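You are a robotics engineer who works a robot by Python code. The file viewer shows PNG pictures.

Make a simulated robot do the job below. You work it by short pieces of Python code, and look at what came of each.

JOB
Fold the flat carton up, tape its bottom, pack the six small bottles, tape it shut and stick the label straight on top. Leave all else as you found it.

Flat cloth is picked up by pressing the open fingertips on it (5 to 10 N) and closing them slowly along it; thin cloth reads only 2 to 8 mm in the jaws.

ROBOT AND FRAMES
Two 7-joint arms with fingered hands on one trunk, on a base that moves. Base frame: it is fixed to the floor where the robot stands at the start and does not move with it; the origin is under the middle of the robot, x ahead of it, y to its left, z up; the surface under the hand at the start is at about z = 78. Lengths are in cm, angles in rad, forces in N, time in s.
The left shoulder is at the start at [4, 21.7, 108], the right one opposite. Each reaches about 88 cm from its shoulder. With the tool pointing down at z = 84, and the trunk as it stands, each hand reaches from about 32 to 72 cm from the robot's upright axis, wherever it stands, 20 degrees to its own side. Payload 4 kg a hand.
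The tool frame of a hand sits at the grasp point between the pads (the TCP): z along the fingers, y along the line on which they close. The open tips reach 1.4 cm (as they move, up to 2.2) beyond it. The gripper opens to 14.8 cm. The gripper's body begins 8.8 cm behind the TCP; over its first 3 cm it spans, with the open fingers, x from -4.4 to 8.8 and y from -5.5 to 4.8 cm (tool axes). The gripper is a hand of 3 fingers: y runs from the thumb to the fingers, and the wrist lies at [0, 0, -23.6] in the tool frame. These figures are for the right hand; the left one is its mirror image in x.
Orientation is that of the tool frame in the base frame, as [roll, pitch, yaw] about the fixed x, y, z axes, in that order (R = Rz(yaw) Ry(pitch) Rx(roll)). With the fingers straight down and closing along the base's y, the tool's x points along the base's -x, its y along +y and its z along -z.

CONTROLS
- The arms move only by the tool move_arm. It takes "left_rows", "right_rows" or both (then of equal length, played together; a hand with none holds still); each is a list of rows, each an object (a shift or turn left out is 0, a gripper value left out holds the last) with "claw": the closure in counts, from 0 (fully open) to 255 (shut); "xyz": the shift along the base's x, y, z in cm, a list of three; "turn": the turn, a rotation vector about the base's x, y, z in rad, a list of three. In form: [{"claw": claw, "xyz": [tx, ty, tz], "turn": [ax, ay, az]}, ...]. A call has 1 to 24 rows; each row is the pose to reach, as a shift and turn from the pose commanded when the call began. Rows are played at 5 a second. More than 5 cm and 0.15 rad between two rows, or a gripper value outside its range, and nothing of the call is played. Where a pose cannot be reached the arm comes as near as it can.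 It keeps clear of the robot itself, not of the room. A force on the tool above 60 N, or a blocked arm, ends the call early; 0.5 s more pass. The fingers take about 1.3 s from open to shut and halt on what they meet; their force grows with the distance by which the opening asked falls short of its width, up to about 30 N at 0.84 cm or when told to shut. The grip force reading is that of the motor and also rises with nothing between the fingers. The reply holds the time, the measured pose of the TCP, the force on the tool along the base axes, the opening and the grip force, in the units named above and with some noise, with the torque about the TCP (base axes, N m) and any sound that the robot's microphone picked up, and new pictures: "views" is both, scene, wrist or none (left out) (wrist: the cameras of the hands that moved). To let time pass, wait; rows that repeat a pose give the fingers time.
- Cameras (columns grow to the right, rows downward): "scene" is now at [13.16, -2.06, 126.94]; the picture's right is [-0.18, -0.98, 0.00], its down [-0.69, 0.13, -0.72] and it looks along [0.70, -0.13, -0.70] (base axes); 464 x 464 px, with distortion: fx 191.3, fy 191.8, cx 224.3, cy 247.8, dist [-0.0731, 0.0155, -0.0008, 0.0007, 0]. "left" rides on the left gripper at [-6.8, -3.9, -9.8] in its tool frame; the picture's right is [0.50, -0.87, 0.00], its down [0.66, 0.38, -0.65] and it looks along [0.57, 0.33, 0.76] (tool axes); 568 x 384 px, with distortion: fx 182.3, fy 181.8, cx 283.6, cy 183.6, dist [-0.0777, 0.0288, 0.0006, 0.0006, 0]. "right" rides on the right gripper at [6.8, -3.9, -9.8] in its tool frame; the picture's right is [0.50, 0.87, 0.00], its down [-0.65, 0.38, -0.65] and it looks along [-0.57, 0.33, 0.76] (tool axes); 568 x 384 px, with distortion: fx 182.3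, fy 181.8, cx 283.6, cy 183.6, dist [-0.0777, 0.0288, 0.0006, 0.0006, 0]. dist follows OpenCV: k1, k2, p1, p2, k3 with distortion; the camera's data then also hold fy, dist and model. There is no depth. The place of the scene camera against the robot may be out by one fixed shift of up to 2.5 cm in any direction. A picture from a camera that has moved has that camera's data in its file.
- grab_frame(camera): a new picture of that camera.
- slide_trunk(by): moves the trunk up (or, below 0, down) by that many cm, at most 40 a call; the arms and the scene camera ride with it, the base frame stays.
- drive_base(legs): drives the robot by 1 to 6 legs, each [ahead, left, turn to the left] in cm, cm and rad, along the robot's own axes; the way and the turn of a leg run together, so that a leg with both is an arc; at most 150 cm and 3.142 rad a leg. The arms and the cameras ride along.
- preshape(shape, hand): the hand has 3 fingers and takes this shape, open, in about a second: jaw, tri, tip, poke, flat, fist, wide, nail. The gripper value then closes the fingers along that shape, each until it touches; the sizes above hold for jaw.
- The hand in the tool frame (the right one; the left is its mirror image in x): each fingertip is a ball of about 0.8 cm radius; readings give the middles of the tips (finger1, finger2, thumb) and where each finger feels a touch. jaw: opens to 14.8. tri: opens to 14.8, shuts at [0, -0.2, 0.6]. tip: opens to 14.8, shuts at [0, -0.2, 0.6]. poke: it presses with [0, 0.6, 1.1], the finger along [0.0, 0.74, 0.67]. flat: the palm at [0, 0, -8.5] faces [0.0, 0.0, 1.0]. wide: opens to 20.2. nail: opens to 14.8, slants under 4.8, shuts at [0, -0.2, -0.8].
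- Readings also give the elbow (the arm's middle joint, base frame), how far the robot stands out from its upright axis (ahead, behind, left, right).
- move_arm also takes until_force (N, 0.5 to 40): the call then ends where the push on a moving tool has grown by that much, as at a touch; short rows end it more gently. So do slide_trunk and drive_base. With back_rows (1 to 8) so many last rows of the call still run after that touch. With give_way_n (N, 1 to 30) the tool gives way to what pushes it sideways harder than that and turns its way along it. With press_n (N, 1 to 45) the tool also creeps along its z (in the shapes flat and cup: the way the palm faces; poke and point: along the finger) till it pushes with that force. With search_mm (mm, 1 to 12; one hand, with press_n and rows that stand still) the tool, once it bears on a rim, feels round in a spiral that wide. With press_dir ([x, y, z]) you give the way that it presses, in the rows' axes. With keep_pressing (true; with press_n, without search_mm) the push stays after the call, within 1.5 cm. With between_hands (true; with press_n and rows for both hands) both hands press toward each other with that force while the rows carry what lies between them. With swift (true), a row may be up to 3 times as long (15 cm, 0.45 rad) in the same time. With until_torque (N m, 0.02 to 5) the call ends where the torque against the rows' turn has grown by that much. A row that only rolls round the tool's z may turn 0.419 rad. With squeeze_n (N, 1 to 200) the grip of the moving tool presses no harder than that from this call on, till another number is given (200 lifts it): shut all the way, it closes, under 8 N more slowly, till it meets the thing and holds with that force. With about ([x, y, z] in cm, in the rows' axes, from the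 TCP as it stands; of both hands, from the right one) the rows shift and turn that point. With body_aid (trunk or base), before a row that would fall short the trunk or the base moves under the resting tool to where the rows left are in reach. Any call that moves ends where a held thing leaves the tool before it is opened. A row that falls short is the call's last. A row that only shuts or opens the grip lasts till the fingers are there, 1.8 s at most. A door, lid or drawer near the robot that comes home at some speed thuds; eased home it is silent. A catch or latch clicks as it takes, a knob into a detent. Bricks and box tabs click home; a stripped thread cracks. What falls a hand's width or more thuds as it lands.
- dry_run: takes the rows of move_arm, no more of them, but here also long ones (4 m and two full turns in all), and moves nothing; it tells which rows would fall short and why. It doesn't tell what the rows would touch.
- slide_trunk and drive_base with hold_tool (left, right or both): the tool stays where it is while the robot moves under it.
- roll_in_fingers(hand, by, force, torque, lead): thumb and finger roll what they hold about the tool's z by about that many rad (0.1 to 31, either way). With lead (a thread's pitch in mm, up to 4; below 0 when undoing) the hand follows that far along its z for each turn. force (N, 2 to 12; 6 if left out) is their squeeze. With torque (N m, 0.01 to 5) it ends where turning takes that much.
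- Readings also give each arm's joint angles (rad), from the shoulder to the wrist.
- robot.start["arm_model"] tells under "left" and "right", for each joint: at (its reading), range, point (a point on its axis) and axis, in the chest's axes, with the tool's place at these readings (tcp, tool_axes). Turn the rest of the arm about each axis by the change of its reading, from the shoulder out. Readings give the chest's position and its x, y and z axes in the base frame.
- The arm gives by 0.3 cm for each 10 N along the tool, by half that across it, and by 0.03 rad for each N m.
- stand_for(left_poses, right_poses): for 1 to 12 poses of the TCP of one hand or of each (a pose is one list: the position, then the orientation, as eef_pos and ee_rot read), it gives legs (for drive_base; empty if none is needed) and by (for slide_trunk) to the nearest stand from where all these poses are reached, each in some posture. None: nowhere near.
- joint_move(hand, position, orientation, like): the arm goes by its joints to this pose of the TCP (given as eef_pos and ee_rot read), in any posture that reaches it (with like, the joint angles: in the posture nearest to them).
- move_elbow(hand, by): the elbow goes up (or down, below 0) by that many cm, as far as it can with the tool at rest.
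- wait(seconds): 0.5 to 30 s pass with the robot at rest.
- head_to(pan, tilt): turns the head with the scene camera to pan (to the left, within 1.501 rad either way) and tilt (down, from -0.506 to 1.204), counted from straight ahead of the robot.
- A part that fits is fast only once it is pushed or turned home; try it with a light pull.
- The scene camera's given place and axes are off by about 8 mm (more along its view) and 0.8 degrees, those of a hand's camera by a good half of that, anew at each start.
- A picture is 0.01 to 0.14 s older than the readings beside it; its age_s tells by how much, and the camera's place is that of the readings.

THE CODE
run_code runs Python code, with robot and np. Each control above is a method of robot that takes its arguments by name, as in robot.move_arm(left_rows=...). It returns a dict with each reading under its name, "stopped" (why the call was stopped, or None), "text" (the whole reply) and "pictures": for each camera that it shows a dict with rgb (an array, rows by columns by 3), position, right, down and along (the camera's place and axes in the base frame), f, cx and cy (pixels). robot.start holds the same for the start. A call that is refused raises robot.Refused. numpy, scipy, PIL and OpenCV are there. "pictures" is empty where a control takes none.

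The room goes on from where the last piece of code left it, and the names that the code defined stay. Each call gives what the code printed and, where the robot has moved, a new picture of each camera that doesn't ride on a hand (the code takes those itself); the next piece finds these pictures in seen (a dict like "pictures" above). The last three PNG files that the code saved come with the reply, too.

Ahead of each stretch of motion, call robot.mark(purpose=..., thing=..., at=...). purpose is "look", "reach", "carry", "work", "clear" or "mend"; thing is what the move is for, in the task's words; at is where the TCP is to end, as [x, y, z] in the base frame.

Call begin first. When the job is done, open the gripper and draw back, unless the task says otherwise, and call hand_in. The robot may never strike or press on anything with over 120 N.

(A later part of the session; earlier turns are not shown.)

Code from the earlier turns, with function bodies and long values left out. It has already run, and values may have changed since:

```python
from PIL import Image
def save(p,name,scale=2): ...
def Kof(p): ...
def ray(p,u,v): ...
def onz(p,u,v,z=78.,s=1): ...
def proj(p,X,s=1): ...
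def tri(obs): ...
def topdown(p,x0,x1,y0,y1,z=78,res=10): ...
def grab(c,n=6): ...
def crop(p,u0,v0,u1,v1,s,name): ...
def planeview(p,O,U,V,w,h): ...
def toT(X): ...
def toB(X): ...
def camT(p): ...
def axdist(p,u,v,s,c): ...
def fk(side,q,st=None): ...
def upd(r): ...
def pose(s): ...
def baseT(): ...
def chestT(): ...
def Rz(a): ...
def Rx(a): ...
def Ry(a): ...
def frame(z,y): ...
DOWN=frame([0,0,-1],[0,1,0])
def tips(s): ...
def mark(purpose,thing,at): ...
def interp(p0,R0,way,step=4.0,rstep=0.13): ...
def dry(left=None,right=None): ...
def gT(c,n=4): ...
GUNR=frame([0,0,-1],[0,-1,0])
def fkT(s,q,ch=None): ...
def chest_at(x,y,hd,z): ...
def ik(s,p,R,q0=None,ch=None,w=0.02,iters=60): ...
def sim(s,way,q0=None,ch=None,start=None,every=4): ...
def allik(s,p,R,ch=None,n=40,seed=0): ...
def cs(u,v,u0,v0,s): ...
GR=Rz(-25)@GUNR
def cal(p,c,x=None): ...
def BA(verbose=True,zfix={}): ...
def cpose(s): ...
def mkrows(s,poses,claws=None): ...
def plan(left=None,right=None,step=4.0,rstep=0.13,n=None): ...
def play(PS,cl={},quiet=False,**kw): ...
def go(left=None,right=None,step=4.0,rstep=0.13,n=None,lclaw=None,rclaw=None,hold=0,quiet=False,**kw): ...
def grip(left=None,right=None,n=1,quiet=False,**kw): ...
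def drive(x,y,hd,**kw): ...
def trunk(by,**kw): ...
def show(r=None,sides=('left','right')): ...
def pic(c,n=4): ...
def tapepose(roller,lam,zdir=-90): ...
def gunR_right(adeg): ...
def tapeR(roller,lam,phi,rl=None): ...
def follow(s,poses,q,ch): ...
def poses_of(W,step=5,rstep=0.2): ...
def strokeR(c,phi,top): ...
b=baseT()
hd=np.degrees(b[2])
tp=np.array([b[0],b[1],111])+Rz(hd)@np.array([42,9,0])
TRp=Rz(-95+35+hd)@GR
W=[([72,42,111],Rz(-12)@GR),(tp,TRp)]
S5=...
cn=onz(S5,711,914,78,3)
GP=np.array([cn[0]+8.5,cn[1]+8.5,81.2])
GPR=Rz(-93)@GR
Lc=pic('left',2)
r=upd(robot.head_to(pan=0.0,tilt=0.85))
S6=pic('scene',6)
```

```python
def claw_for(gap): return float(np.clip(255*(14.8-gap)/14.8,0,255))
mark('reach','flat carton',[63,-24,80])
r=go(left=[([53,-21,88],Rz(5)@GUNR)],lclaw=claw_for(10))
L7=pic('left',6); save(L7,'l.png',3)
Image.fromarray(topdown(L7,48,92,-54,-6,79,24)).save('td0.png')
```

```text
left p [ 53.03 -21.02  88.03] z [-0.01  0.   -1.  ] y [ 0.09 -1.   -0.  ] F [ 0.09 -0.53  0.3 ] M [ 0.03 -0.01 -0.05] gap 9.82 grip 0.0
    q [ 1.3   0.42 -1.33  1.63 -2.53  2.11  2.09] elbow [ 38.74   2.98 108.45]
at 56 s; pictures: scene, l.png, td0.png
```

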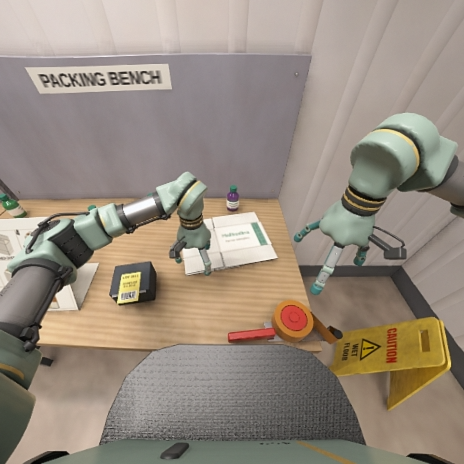

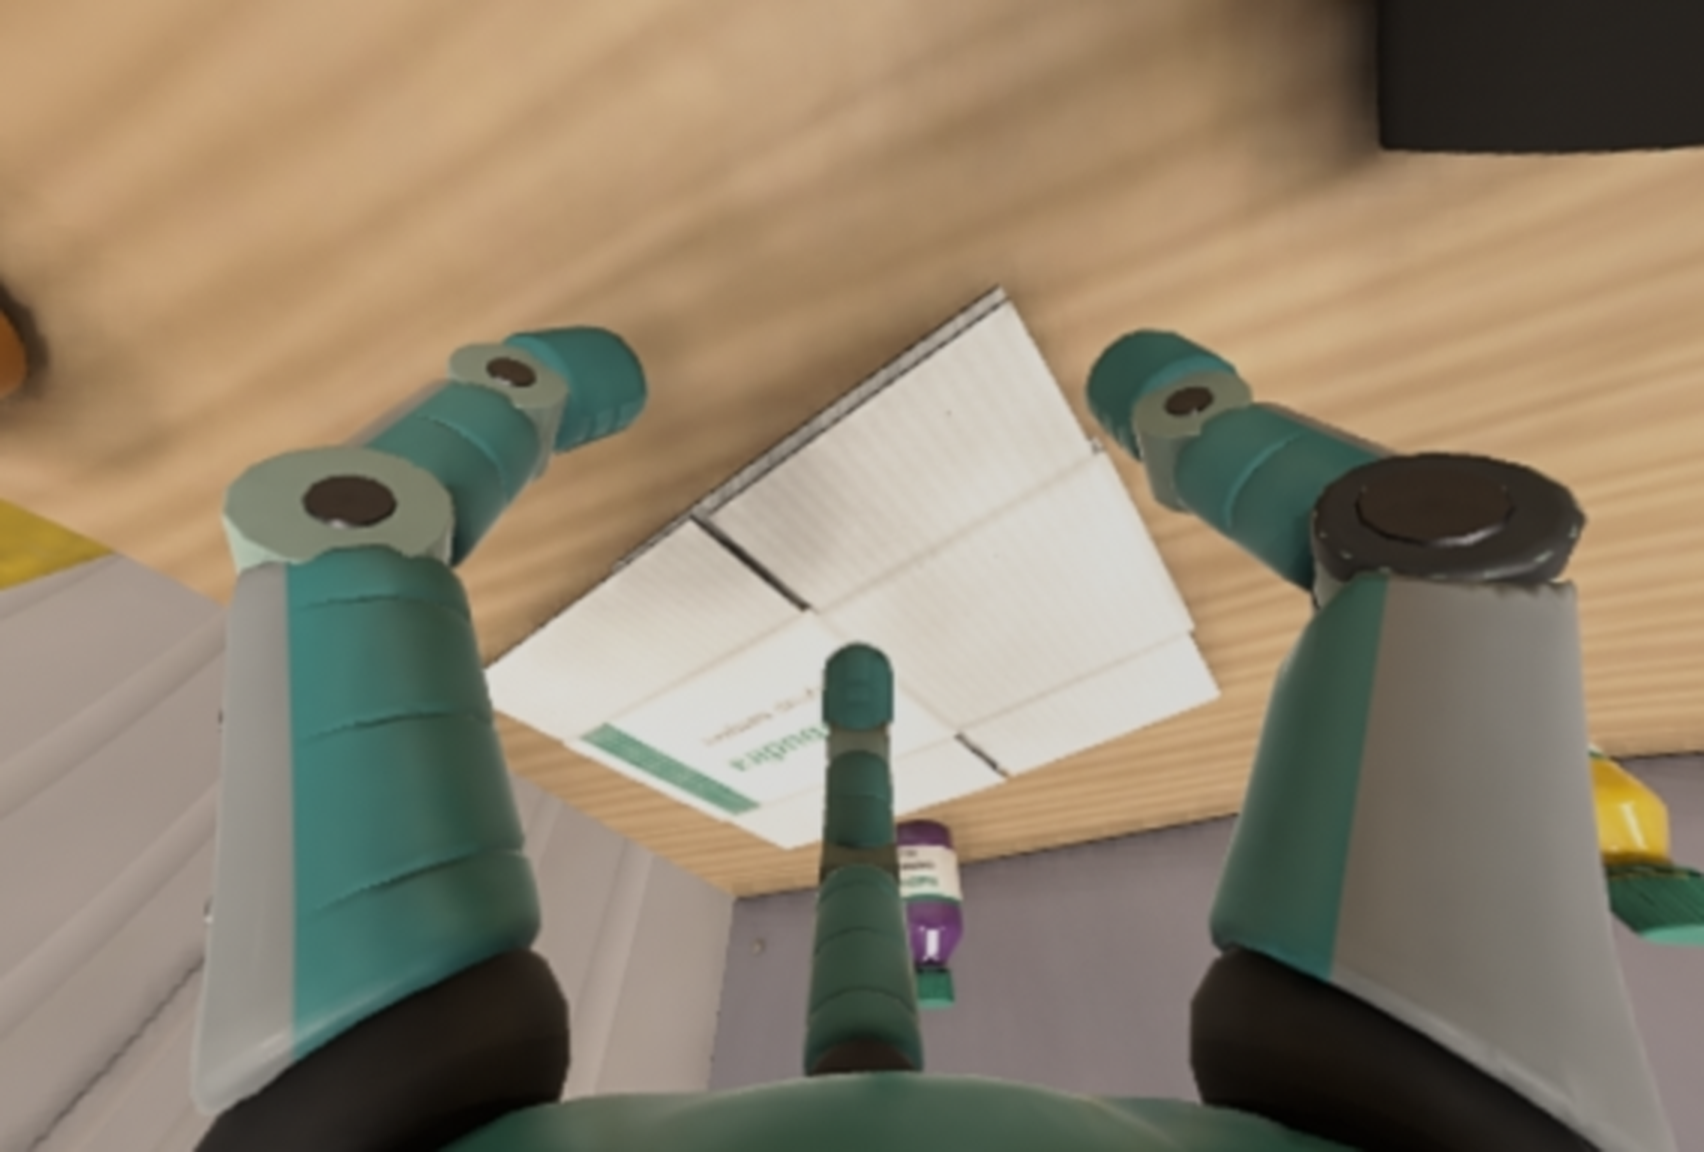

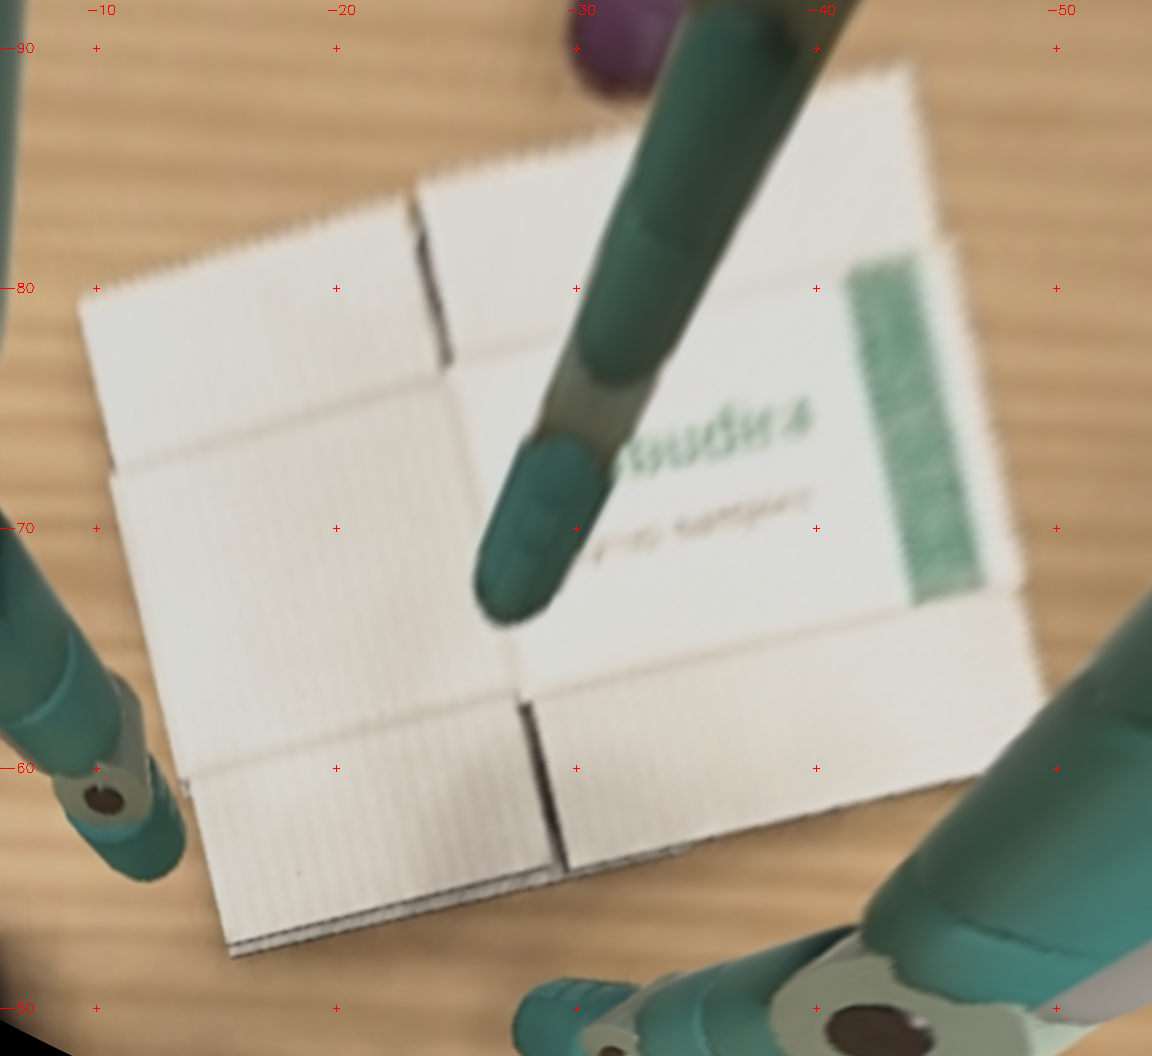

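```python
mark('reach','flat carton',[63.5,-24,80])
Ra=Rz(14)@GUNR
r=go(left=[([63.5,-24,82],Ra)],quiet=True)
r=go(left=[([63.5,-24,79.2],Ra)],step=0.5,until_force=3)
print(tips('left'))
z=pose('left')[0][2]
mark('carry','flat carton',[53.8,-34.9,z])
r=go(left=[([53.8,-34.9,z],GUNR)],step=1.2,press_n=6)
print(tips('left'))
L8=pic('left',4); save(L8,'l.png',2); S7=pic('scene',4)
Image.fromarray(topdown(S7,35,85,-66,-10,78.7,18)).save('td0.png')
```

```text
STOPPED: stopped in row 5 (left hand): the force on the tool changed by as much as was asked; the commanded pose now lies on the row's line, as far along as the tool got
  > left_touch: [-, [4.95, 3.39, 1.53], -]
  > stopped in row 5 (left hand): the force on the tool changed by as much as was asked; the commanded pose now lies on the row's line, as far along as the tool got
left p [ 63.62 -24.13  80.67] z [ 0. -0. -1.] y [ 0.25 -0.97  0.  ] F [-0.46  0.71  0.1 ] M [0.02 0.01 0.03] gap 9.98 grip 0.1
    q [ 1.27  0.12 -1.35  0.9  -2.49  1.84  1.98] elbow [ 40.77  -7.49 107.18]
[[ 59.52 -28.18  80.13]
 [ 69.1  -25.69  80.05]
 [ 62.17 -18.49  80.08]]
  > left_touch: [[-5.35, 2.81, 1.48], [4.92, 3.31, 1.53], -]
left p [ 54.   -34.54  80.72] z [ 0. -0. -1.] y [ 0. -1.  0.] F [1.88 2.05 5.7 ] M [-0.17  0.09  0.09] gap 10.03 grip 0.1
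    q [ 1.24  0.06 -1.44  1.27 -2.54  1.91  2.14] elbow [ 40.3   -9.89 105.25]
[[ 49.04 -37.45  80.16]
 [ 58.94 -37.39  80.11]
 [ 53.98 -28.71  80.13]]
at 63 s; pictures: scene, l.png, td0.png
```

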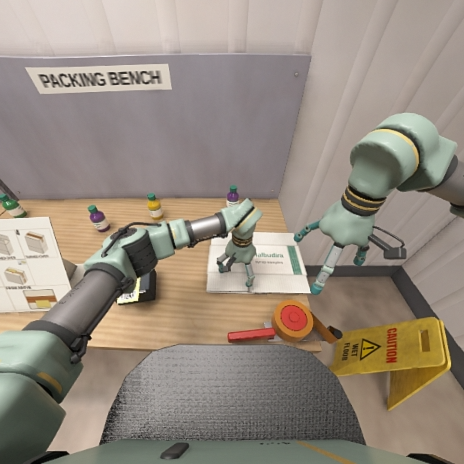

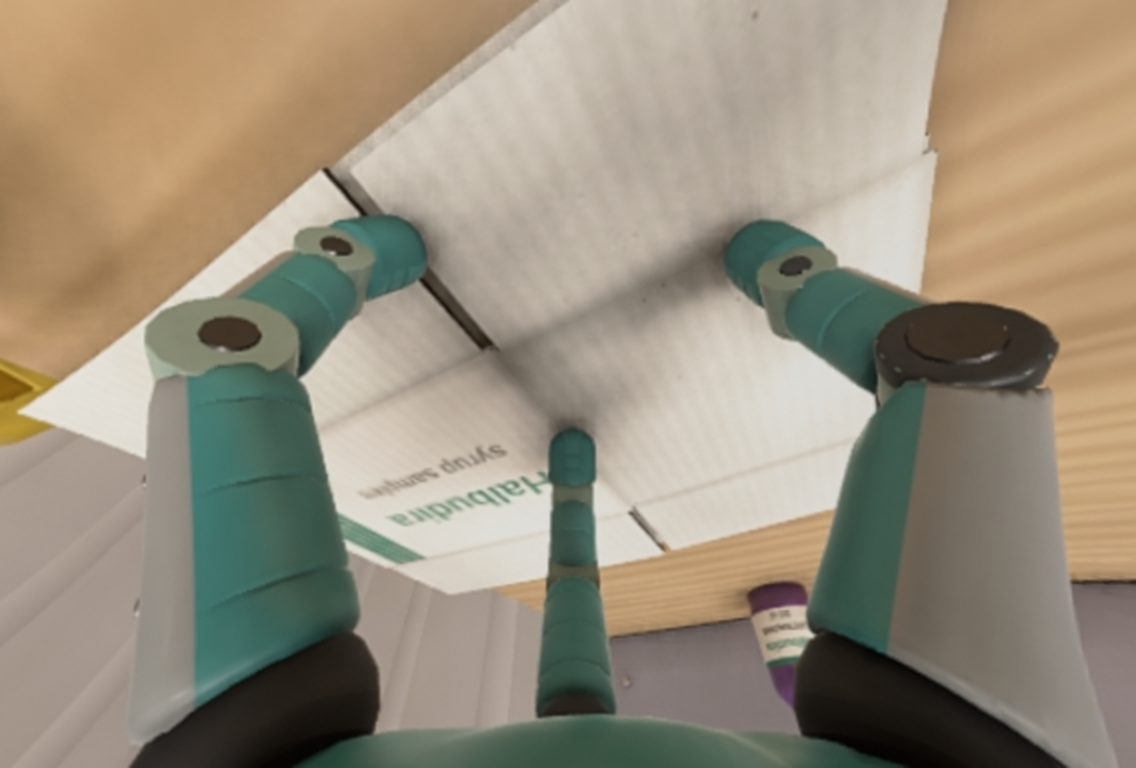

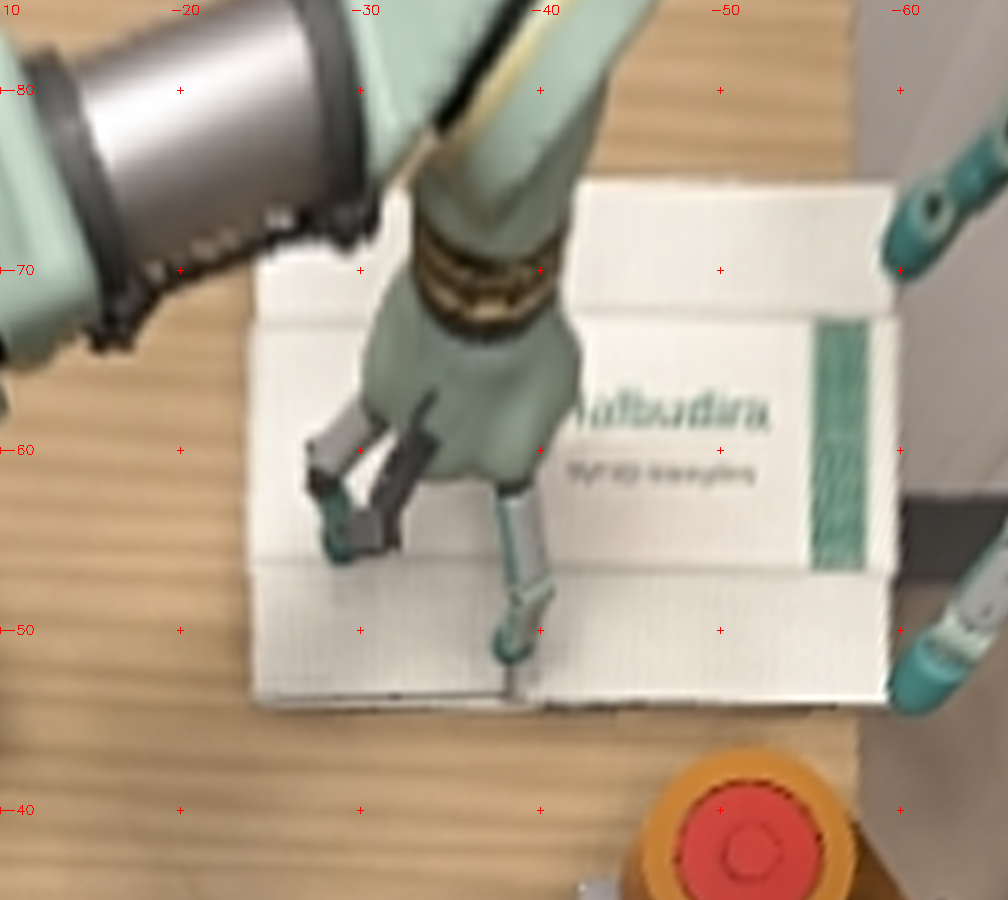

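```python
print(onz(L8,935,152,78.5,2),onz(L8,497,350,79.15,2),onz(L8,636,506,79.15,2),onz(L8,20,411,79.1,2),onz(L8,446,594,79.1,2))
RR=Rx(13)@frame([0,0,-1],[0,-1,0]); print(RR[:,2])
Wl=[([54.5,-33,84],GUNR),([59.5,-20,83],GUNR),([59.6,-19.0,81.0],GUNR)]
Wr=[([52,-58,97],Rz(-90)@DOWN),([59.6,-61,86],RR)]
sim('right',Wr+[([59.6,-58.4,79.5],RR),([59.6,-54,89],RR),([59.6,-44,93],RR)],every=6)
r=dry(left=Wl,right=Wr)
```

```text
[ 53.83 -22.82  78.5 ] [ 53.24 -37.25  79.15] [ 66.89 -37.31  79.15] [ 45.45 -58.17  79.1 ] [ 74.48 -59.48  79.1 ]
[ 0.    0.22 -0.97]
5 [ 46.71 -55.07  99.68] [ 1.48  0.85 -1.24  1.97 -2.38  2.33  2.59] err 0.0 0.00 elb [ 32.52 -77.97 115.7 ]
11 [ 51.67 -57.82  97.17] [ 1.27  0.77 -0.98  1.76 -2.79  2.6   2.93] err 0.0 0.00 elb [ 33.35 -76.16 110.29]
17 [ 55.43 -59.35  92.04] [ 1.37  0.56 -1.04  0.84 -2.79  2.58  2.93] err 5.5 0.26 elb [ 38.1  -69.61 111.9 ]
23 [ 59.1  -60.8   86.72] [ 1.11 -0.19  0.94  1.28  1.07  2.84  2.57] err 0.0 0.00 elb [ 39.27 -47.79 102.54]
29 [ 59.6  -51.29  90.08] [ 1.17 -0.33  0.9   1.24  1.06  2.83  2.85] err 2.0 0.02 elb [ 39.1  -42.85 104.86]
31 [ 59.6 -44.   93. ] [ 1.24 -0.33  0.86  1.04  1.13  2.83  2.98] err 5.2 0.09 elb [ 39.94 -42.78 107.54]
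right hand would fall short: row 13, 14, 15, 16, 17, 18, 19, 20, 21, 22, 23 (row 13: joint 5, 7 at its end (1 is at the shoulder); short by 0.6 cm and 0.07 rad; another posture of the arm reaches the last pose; with body_aid the robot looks for a place from which the rows are in reach)
left fingertips at the last pose, as now bent (base frame): [[57.8, -10.0, 80.1], [67.6, -7.9, 80.1], [60.8, -0.4, 80.1]]
right fingertips at the last pose, as now bent (base frame): [[78.8, -49.1, 84.7], [64.9, -52.1, 84.7], [69.3, -38.9, 87.5]]
at 63 s; pictures: scene
```

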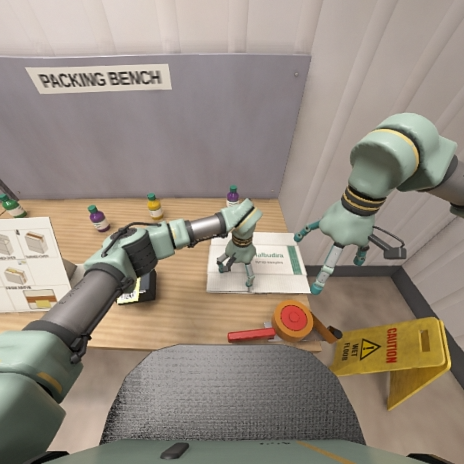

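```python
RR=Rx(13)@Rz(60)@DOWN
Wl=[([54.5,-33,84],GUNR),([60,-20,83],GUNR),([60.1,-18.4,81.0],GUNR)]
Wr=[([60.1,-60,86],RR)]
sim('right',Wr+[([60.1,-57.4,79.5],RR),([60.1,-53,89],RR),([60.1,-43,93],RR)],every=4)
r=dry(left=Wl,right=Wr+[([60.1,-57.4,79.5],RR),([60.1,-53,89],RR),([60.1,-43,93],RR)])
if 'fall short' not in r['text']:
    mark('reach','flat carton',[60.1,-18.4,79.6])
    r=go(left=Wl,right=Wr,lclaw=claw_for(11.5),rclaw=claw_for(8))
    r=go(left=[([60.1,-18.4,78.9],GUNR)],step=0.4,until_force=3)
    print(tips('left'),tips('right'))
    L9=pic('left',4); save(L9,'l.png',2); R9=pic('right',4); save(R9,'r.png',2)
```

```text
3 [ 50.32 -55.91  94.63] [ 1.46  0.9  -1.38  1.85 -2.2   1.94  1.41] err 0.0 0.00 elb [ 31.25 -79.19 114.81]
7 [ 58.89 -59.49  87.07] [ 1.36  0.79 -1.43  1.34 -2.04  1.69  0.61] err 0.0 0.00 elb [ 33.49 -76.36 111.72]
11 [ 60.1  -54.86  84.99] [ 1.33  0.69 -1.43  1.28 -2.05  1.65  0.6 ] err 0.0 0.00 elb [ 35.56 -73.3  110.32]
15 [ 60.1 -43.   93. ] [ 1.47  0.5  -1.43  1.34 -2.08  1.78  0.82] err 0.0 0.00 elb [ 39.55 -67.15 114.19]
every row is in reach
left fingertips at the last pose, as now bent (base frame): [[58.2, -9.3, 80.1], [67.9, -7.2, 80.1], [61.2, 0.3, 80.1]]
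right fingertips at the last pose, as now bent (base frame): [[61.6, -34.4, 91.7], [66.0, -21.2, 94.5], [75.4, -31.4, 91.7]]
left p [ 59.88 -18.7   80.58] z [-0.  0. -1.] y [ 0. -1. -0.] F [-0.9   0.09  0.4 ] M [ 0.   -0.03 -0.01] gap 11.3 grip 0.1
    q [ 1.29  0.35 -1.46  1.24 -2.39  1.8   1.88] elbow [ 39.6    0.82 107.57]
right p [ 59.9  -59.97  86.14] z [ 0.01  0.23 -0.97] y [-0.86  0.49  0.11] F [ 0.17 -0.14 -0.5 ] M [0.   0.01 0.02] gap 7.98 grip 0.0
    q [ 1.36  0.78 -1.43  1.29 -2.02  1.68  0.51] elbow [ 33.43 -75.97 111.47]
STOPPED: stopped in row 6 (left hand): the force on the tool changed by as much as was asked; the commanded pose now lies on the row's line, as far along as the tool got
  > left_touch: [-, [5.98, 3.27, 1.42], -]
  > stopped in row 6 (left hand): the force on the tool changed by as much as was asked; the commanded pose now lies on the row's line, as far along as the tool got
left p [ 59.94 -18.68  79.53] z [-0. -0. -1.] y [-0. -1.  0.] F [-0.84  0.39  1.9 ] M [-0.03 -0.08 -0.02] gap 11.43 grip 0.0
    q [ 1.27  0.35 -1.46  1.22 -2.39  1.77  1.88] elbow [ 39.46   0.41 106.89]
[[ 54.29 -22.01  78.91]
 [ 65.5  -21.88  78.91]
 [ 59.99 -12.16  78.99]] [[ 55.82 -62.05  84.94]
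 [ 59.9  -55.16  86.56]
 [ 64.1  -62.19  84.97]]
at 68 s; pictures: scene, l.png, r.png
```

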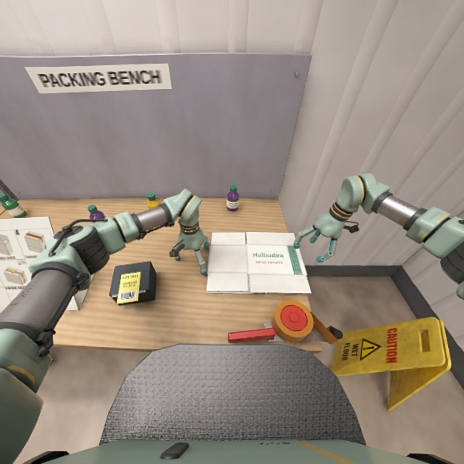

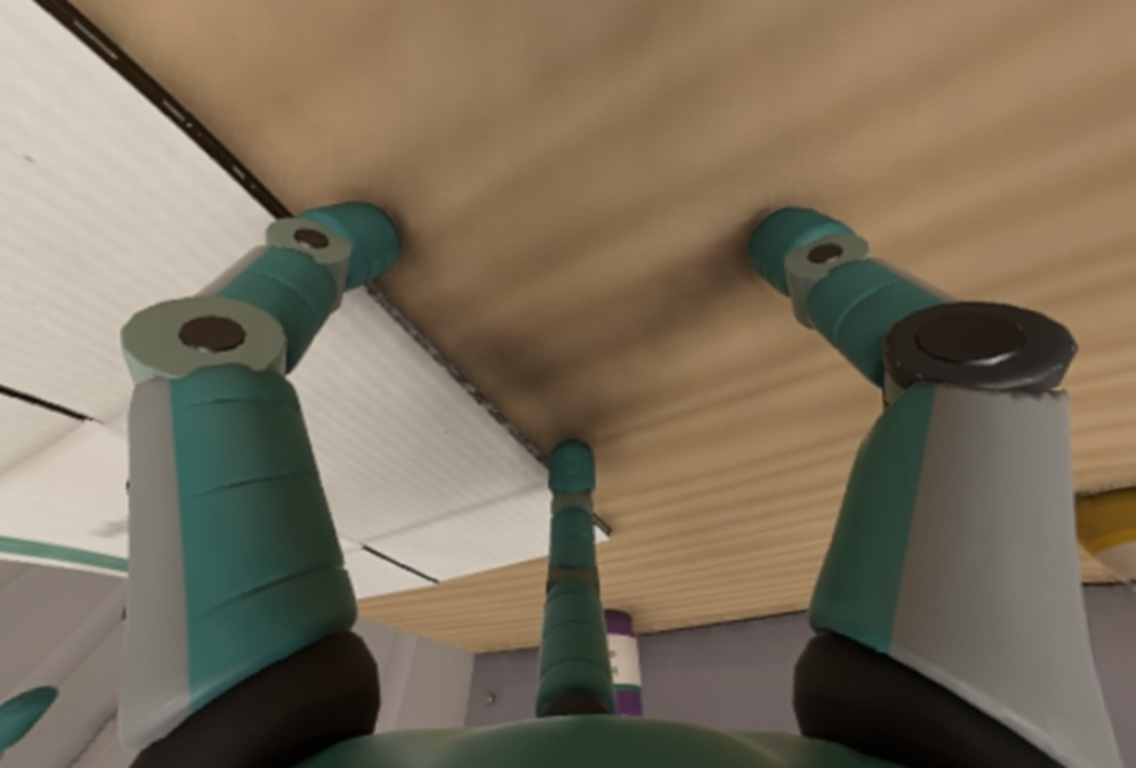

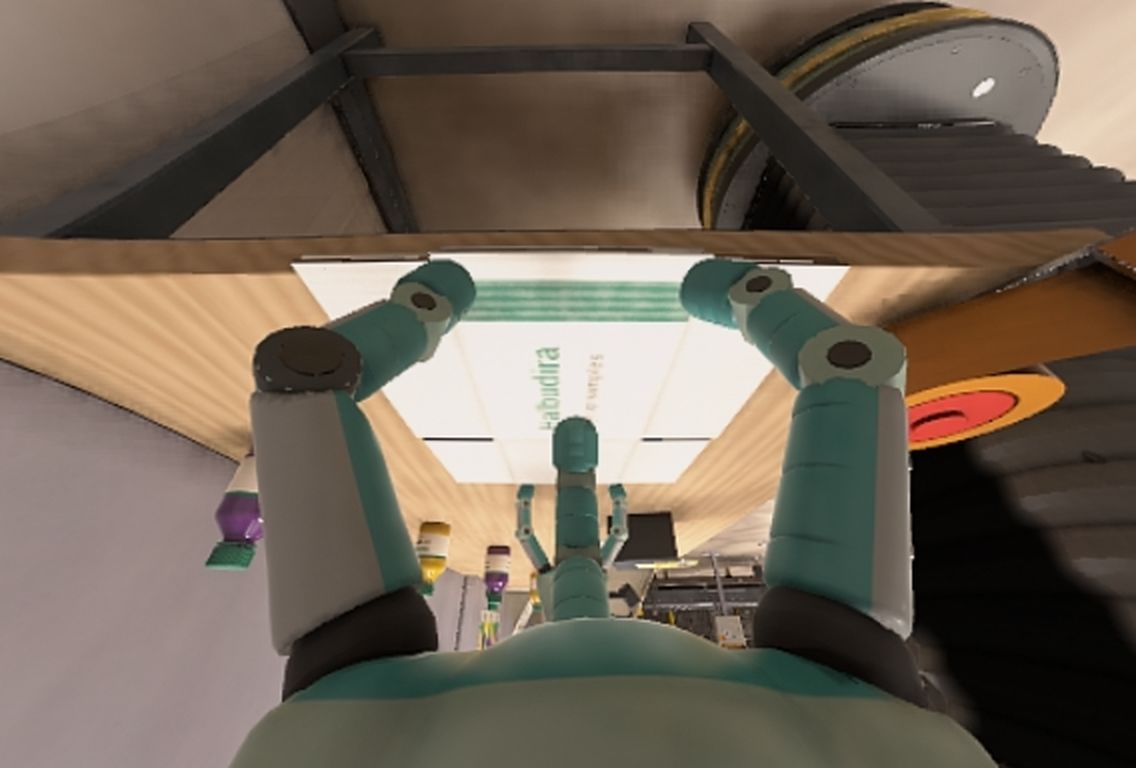

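```python
print(onz(R9,290,265,79.1,2),onz(R9,851,266,79.1,2),onz(R9,431,251,79,2),onz(R9,705,250,79,2),onz(R9,150,273,78,2))
tp=tips('right'); pr=pose('right')[0]
OFF=(tp[0]+tp[2])/2-pr; print(OFF)
def rp(y,z,x=60.0): return np.array([x,y,z])-OFF
mark('reach','flat carton',rp(-59.4,78.6))
r=go(right=[(rp(-60.6,81),RR),(rp(-60.4,78.65),RR)],step=2,hold=1)
mark('work','flat carton',rp(-59,78.65))
r=go(right=[(rp(-58.6,78.65),RR)],step=0.2,until_force=3)
show(r,['left']); print(tips('right'),tips('left'))
save(pic('left',3),'l.png',2); save(pic('right',3),'r.png',2)
```

```text
[ 74.56 -59.19  79.1 ] [ 45.93 -58.82  79.1 ] [ 67.05 -59.7   79.  ] [ 53.75 -59.62  79.  ] [ 83.99 -58.    78.  ]
[ 0.04 -2.2  -1.16]
  > left_touch: [-, [6.13, 3.37, 1.45], -]
right p [ 59.83 -58.08  80.07] z [ 0.    0.23 -0.97] y [-0.86  0.49  0.11] F [ 0.49  0.82 -0.3 ] M [-0.01  0.01  0.03] gap 7.98 grip 0.1
    q [ 1.24  0.73 -1.42  1.24 -2.04  1.56  0.55] elbow [ 33.63 -74.61 108.03]
  > left_touch: [[-5.69, 3.92, 0.76], [6.05, 3.79, 1.12], -]
  > right_touch: [[3.65, 2.75, 0.78], -, [-0.51, -4.59, 0.76]]
right p [ 59.66 -56.45  80.02] z [ 0.    0.23 -0.97] y [-0.86  0.49  0.11] F [-0.27 -3.11 -0.8 ] M [-0.04 -0.01 -0.03] gap 8.08 grip 0.0
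    q [ 1.24  0.7  -1.42  1.26 -2.05  1.56  0.6 ] elbow [ 34.44 -74.15 107.71]
  > left_touch: [[-5.69, 3.92, 0.76], [6.05, 3.79, 1.12], -]
  > right_touch: [[3.65, 2.75, 0.78], -, [-0.51, -4.59, 0.76]]
left p [ 59.9  -18.63  79.56] z [-0.  0. -1.] y [-0. -1. -0.] F [-0.61  1.87  1.4 ] M [-0.06 -0.12 -0.02] gap 11.52 grip 0.1
    q [ 1.27  0.35 -1.46  1.22 -2.39  1.77  1.88] elbow [ 39.46   0.41 106.89]
[[ 55.44 -58.72  78.99]
 [ 59.64 -51.69  80.46]
 [ 63.82 -58.75  78.92]] [[ 54.14 -21.7   78.92]
 [ 65.67 -21.84  78.91]
 [ 59.94 -12.11  79.02]]
at 72 s; pictures: scene, l.png, r.png
```

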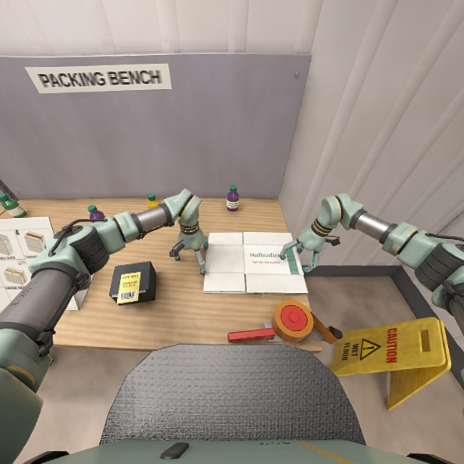

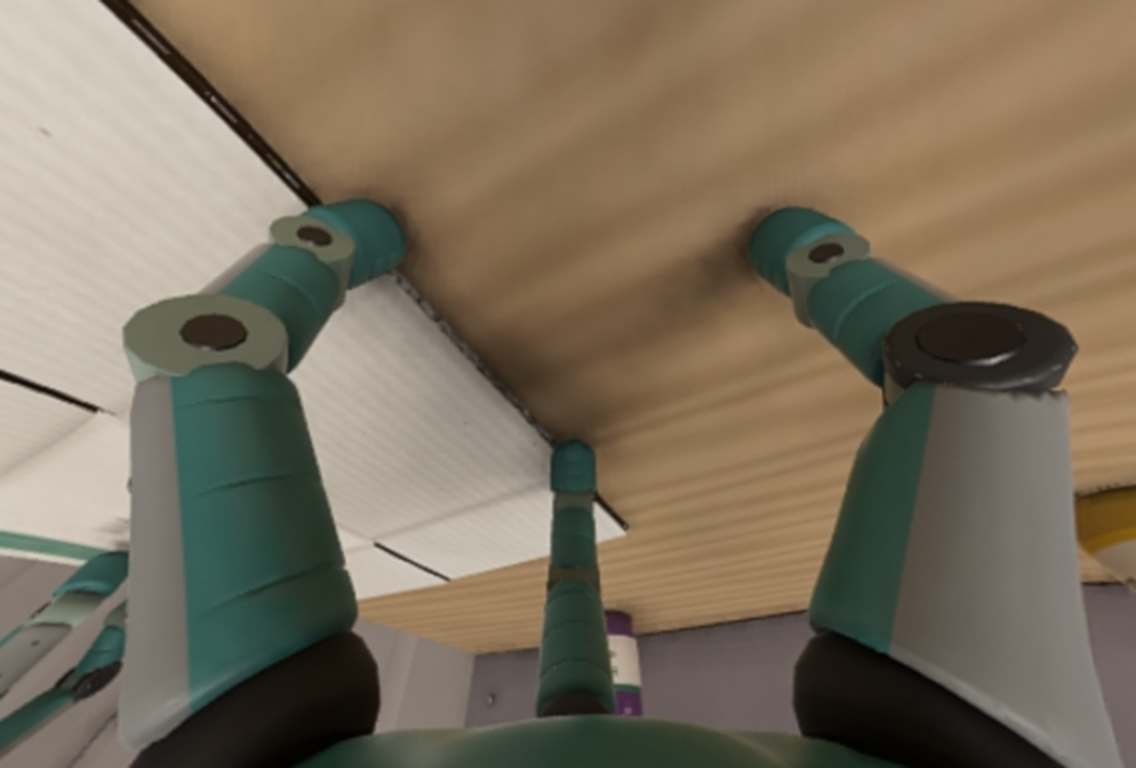

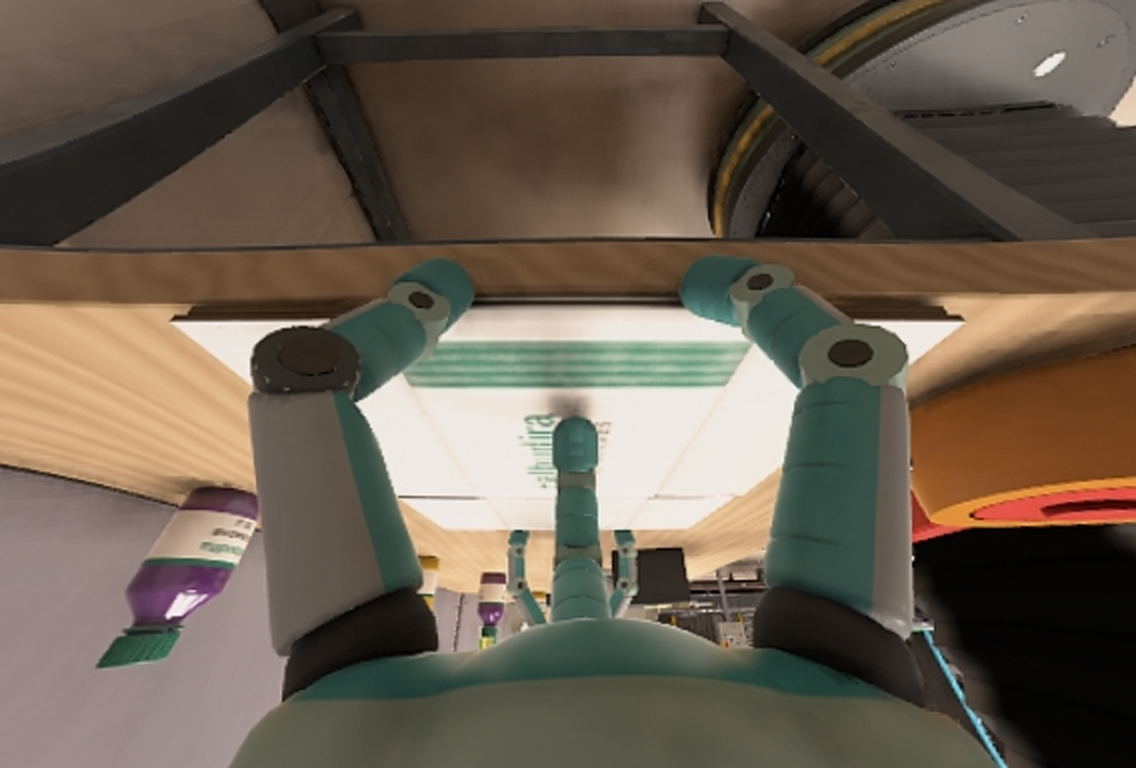

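```python
P0=cpose('right')[0].copy(); Wd=14.3
def arc(th,pre=0.3):
    t=np.radians(th);t0=np.radians(3)
    return P0+np.array([0,Wd*(np.cos(t0)-np.cos(t))+pre,Wd*(np.sin(t)-np.sin(t0))])
mark('work','flat carton',arc(25))
r=play({'right':[(arc(t),RR) for t in (3,6,9,13,17,21,25,25,25)]})
show(None,['left']); print(tips('right'),tips('left'))
save(pic('left',3),'l.png',2); save(pic('right',3),'r.png',2); crop(pic('scene',4),150,170,370,340,5,'c1.png')
```

```text
> left_mean force: [-3.64, 10.47, 2.68]
  > left_touch: [[-5.74, 3.8, 0.81], [5.91, 3.79, 1.03], -]
  > right_mean force: [3.44, -11.92, 1.36]
  > right_touch: [[3.78, 2.63, 0.66], -, [-0.32, -4.6, 0.87]]
right p [ 59.8  -55.25  85.31] z [ 0.01  0.21 -0.98] y [-0.86  0.5   0.1 ] F [  0.79 -12.76   1.1 ] M [-0.17 -0.02 -0.14] gap 8.07 grip 0.1
    q [ 1.34  0.72 -1.43  1.34 -2.06  1.65  0.65] elbow [ 34.9  -74.35 111.01]
left p [ 59.86 -18.23  79.64] z [ 0.  0. -1.] y [ 0. -1. -0.] F [-2.81 11.47  2.9 ] M [-0.01 -0.2  -0.17] gap 11.47 grip 0.0
    q [ 1.27  0.35 -1.47  1.22 -2.39  1.77  1.88] elbow [ 39.28   0.99 106.78]
[[ 55.55 -57.55  84.28]
 [ 59.81 -50.49  85.69]
 [ 63.94 -57.59  84.26]] [[ 54.1  -21.3   78.97]
 [ 65.41 -21.26  79.01]
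 [ 59.89 -11.71  79.12]]
at 74 s; pictures: scene, l.png, r.png, c1.png
```

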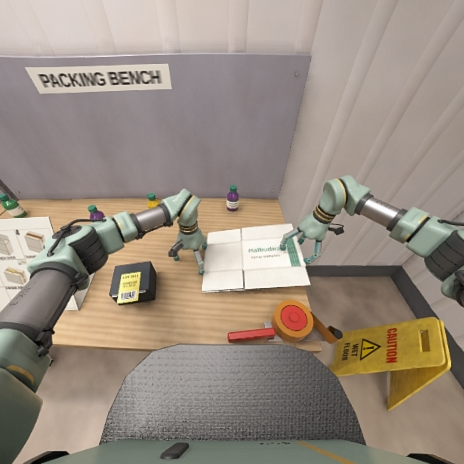

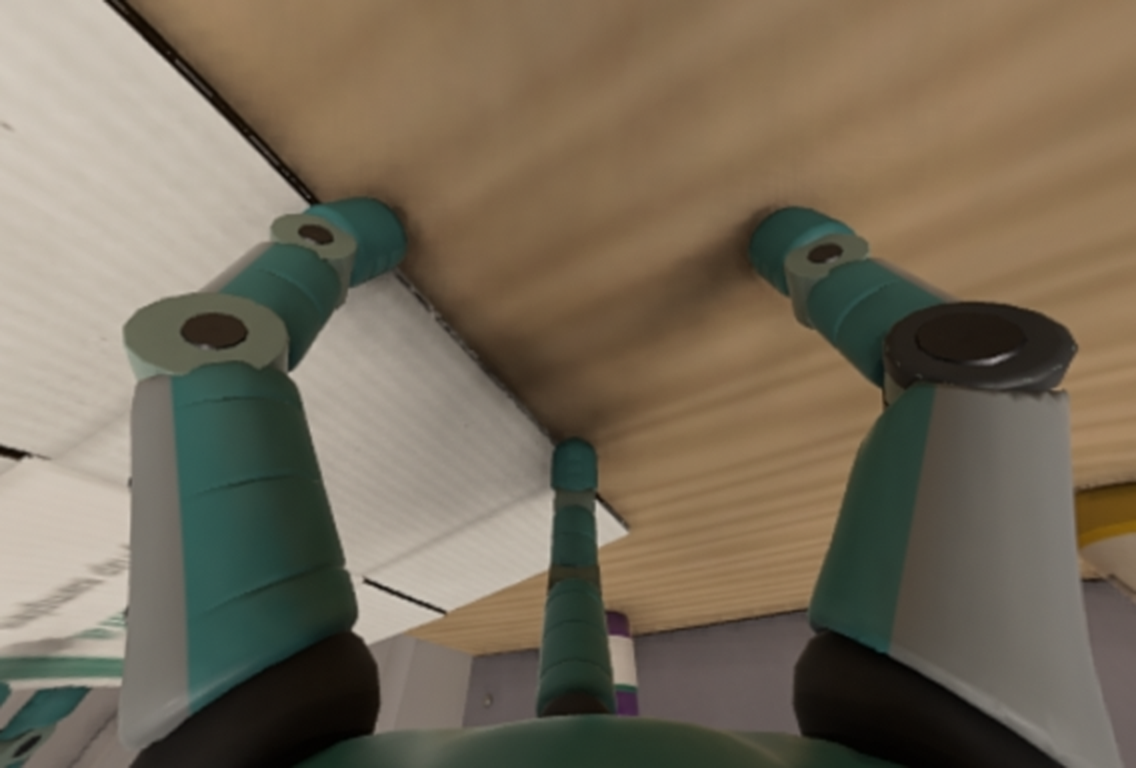

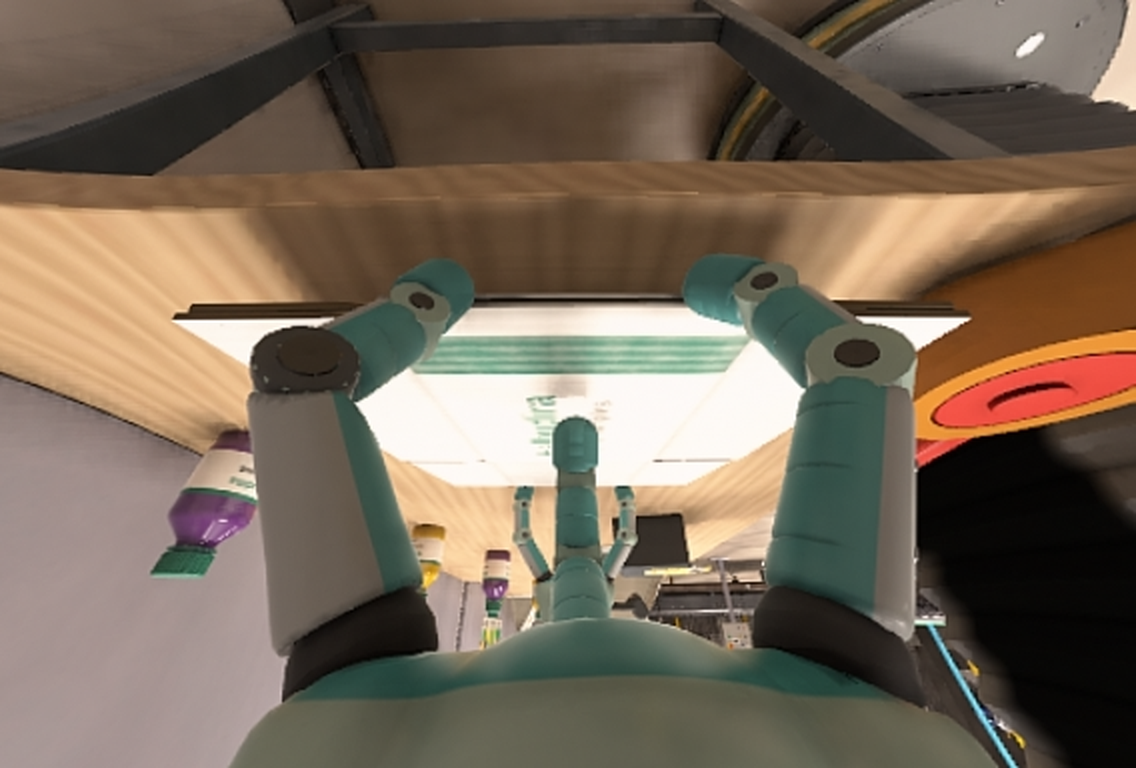

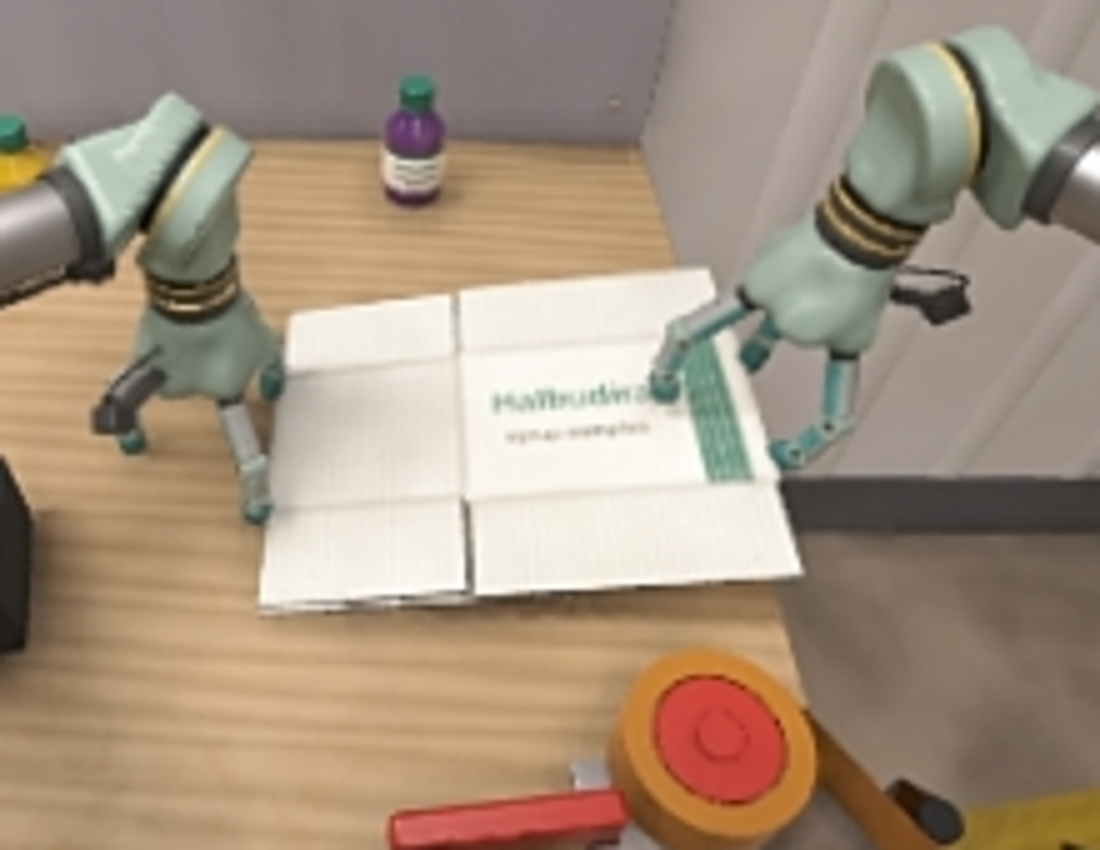

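```python
mark('work','flat carton',arc(42))
for th in (31,36,41):
    r=play({'right':[(arc(t),RR) for t in (th-2.5,th,th,th)]},quiet=True)
    print(th,toT(r['right_mean force']),toT(r['left_mean force']),pose('right')[0],pose('left')[0])
    if r['stopped']: break
    if abs(toT(r['right_mean force'])[1])<10: break
show(r); print(tips('right'),tips('left'))
save(pic('left',3),'l.png',2); save(pic('right',3),'r.png',2); crop(pic('scene',4),150,170,370,340,5,'c1.png')
```

```text
right off target by [-0.07 -0.92  0.33]
31 [  0.71 -18.39   3.03] [-1.78 15.55  3.34] [ 59.89 -55.    86.76] [ 59.83 -17.89  79.49]
36 [  1.05 -27.41   5.98] [-1.95 25.08  5.23] [ 60.07 -53.78  87.73] [ 59.92 -17.56  79.48]
41 [  0.91 -23.23  10.02] [-1.48 25.46  3.81] [ 60.2  -52.3   88.97] [ 59.84 -17.47  79.44]
  > left_mean force: [-6.89, 24.55, 3.81]
  > left_touch: [[-5.73, 4.51, 0.84], [5.99, 4.45, 0.84], -]
  > right_mean force: [5.86, -22.5, 10.02]
  > right_touch: [[3.74, 1.76, 0.86], -, [-0.31, -4.95, 0.91]]
left p [ 59.84 -17.47  79.44] z [-0.    0.01 -1.  ] y [ 0.01 -1.   -0.01] F [-2.2  23.62  3.6 ] M [ 0.02 -0.01 -0.16] gap 11.7 grip 0.0
    q [ 1.27  0.36 -1.47  1.22 -2.39  1.78  1.87] elbow [ 39.28   1.01 106.89]
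right p [ 60.2  -52.3   88.97] z [ 0.01  0.22 -0.98] y [-0.86  0.49  0.1 ] F [  1.33 -17.8   11.8 ] M [-0.47 -0.09 -0.33] gap 7.77 grip 1.0
    q [ 1.41  0.67 -1.43  1.36 -2.06  1.71  0.68] elbow [ 36.04 -72.88 112.76]
[[ 56.76 -54.79  87.81]
 [ 60.16 -47.91  89.29]
 [ 64.45 -54.65  87.91]] [[ 54.2  -21.28  78.91]
 [ 65.41 -21.23  78.87]
 [ 59.84 -10.94  78.97]]
at 78 s; pictures: scene, l.png, r.png, c1.png
```

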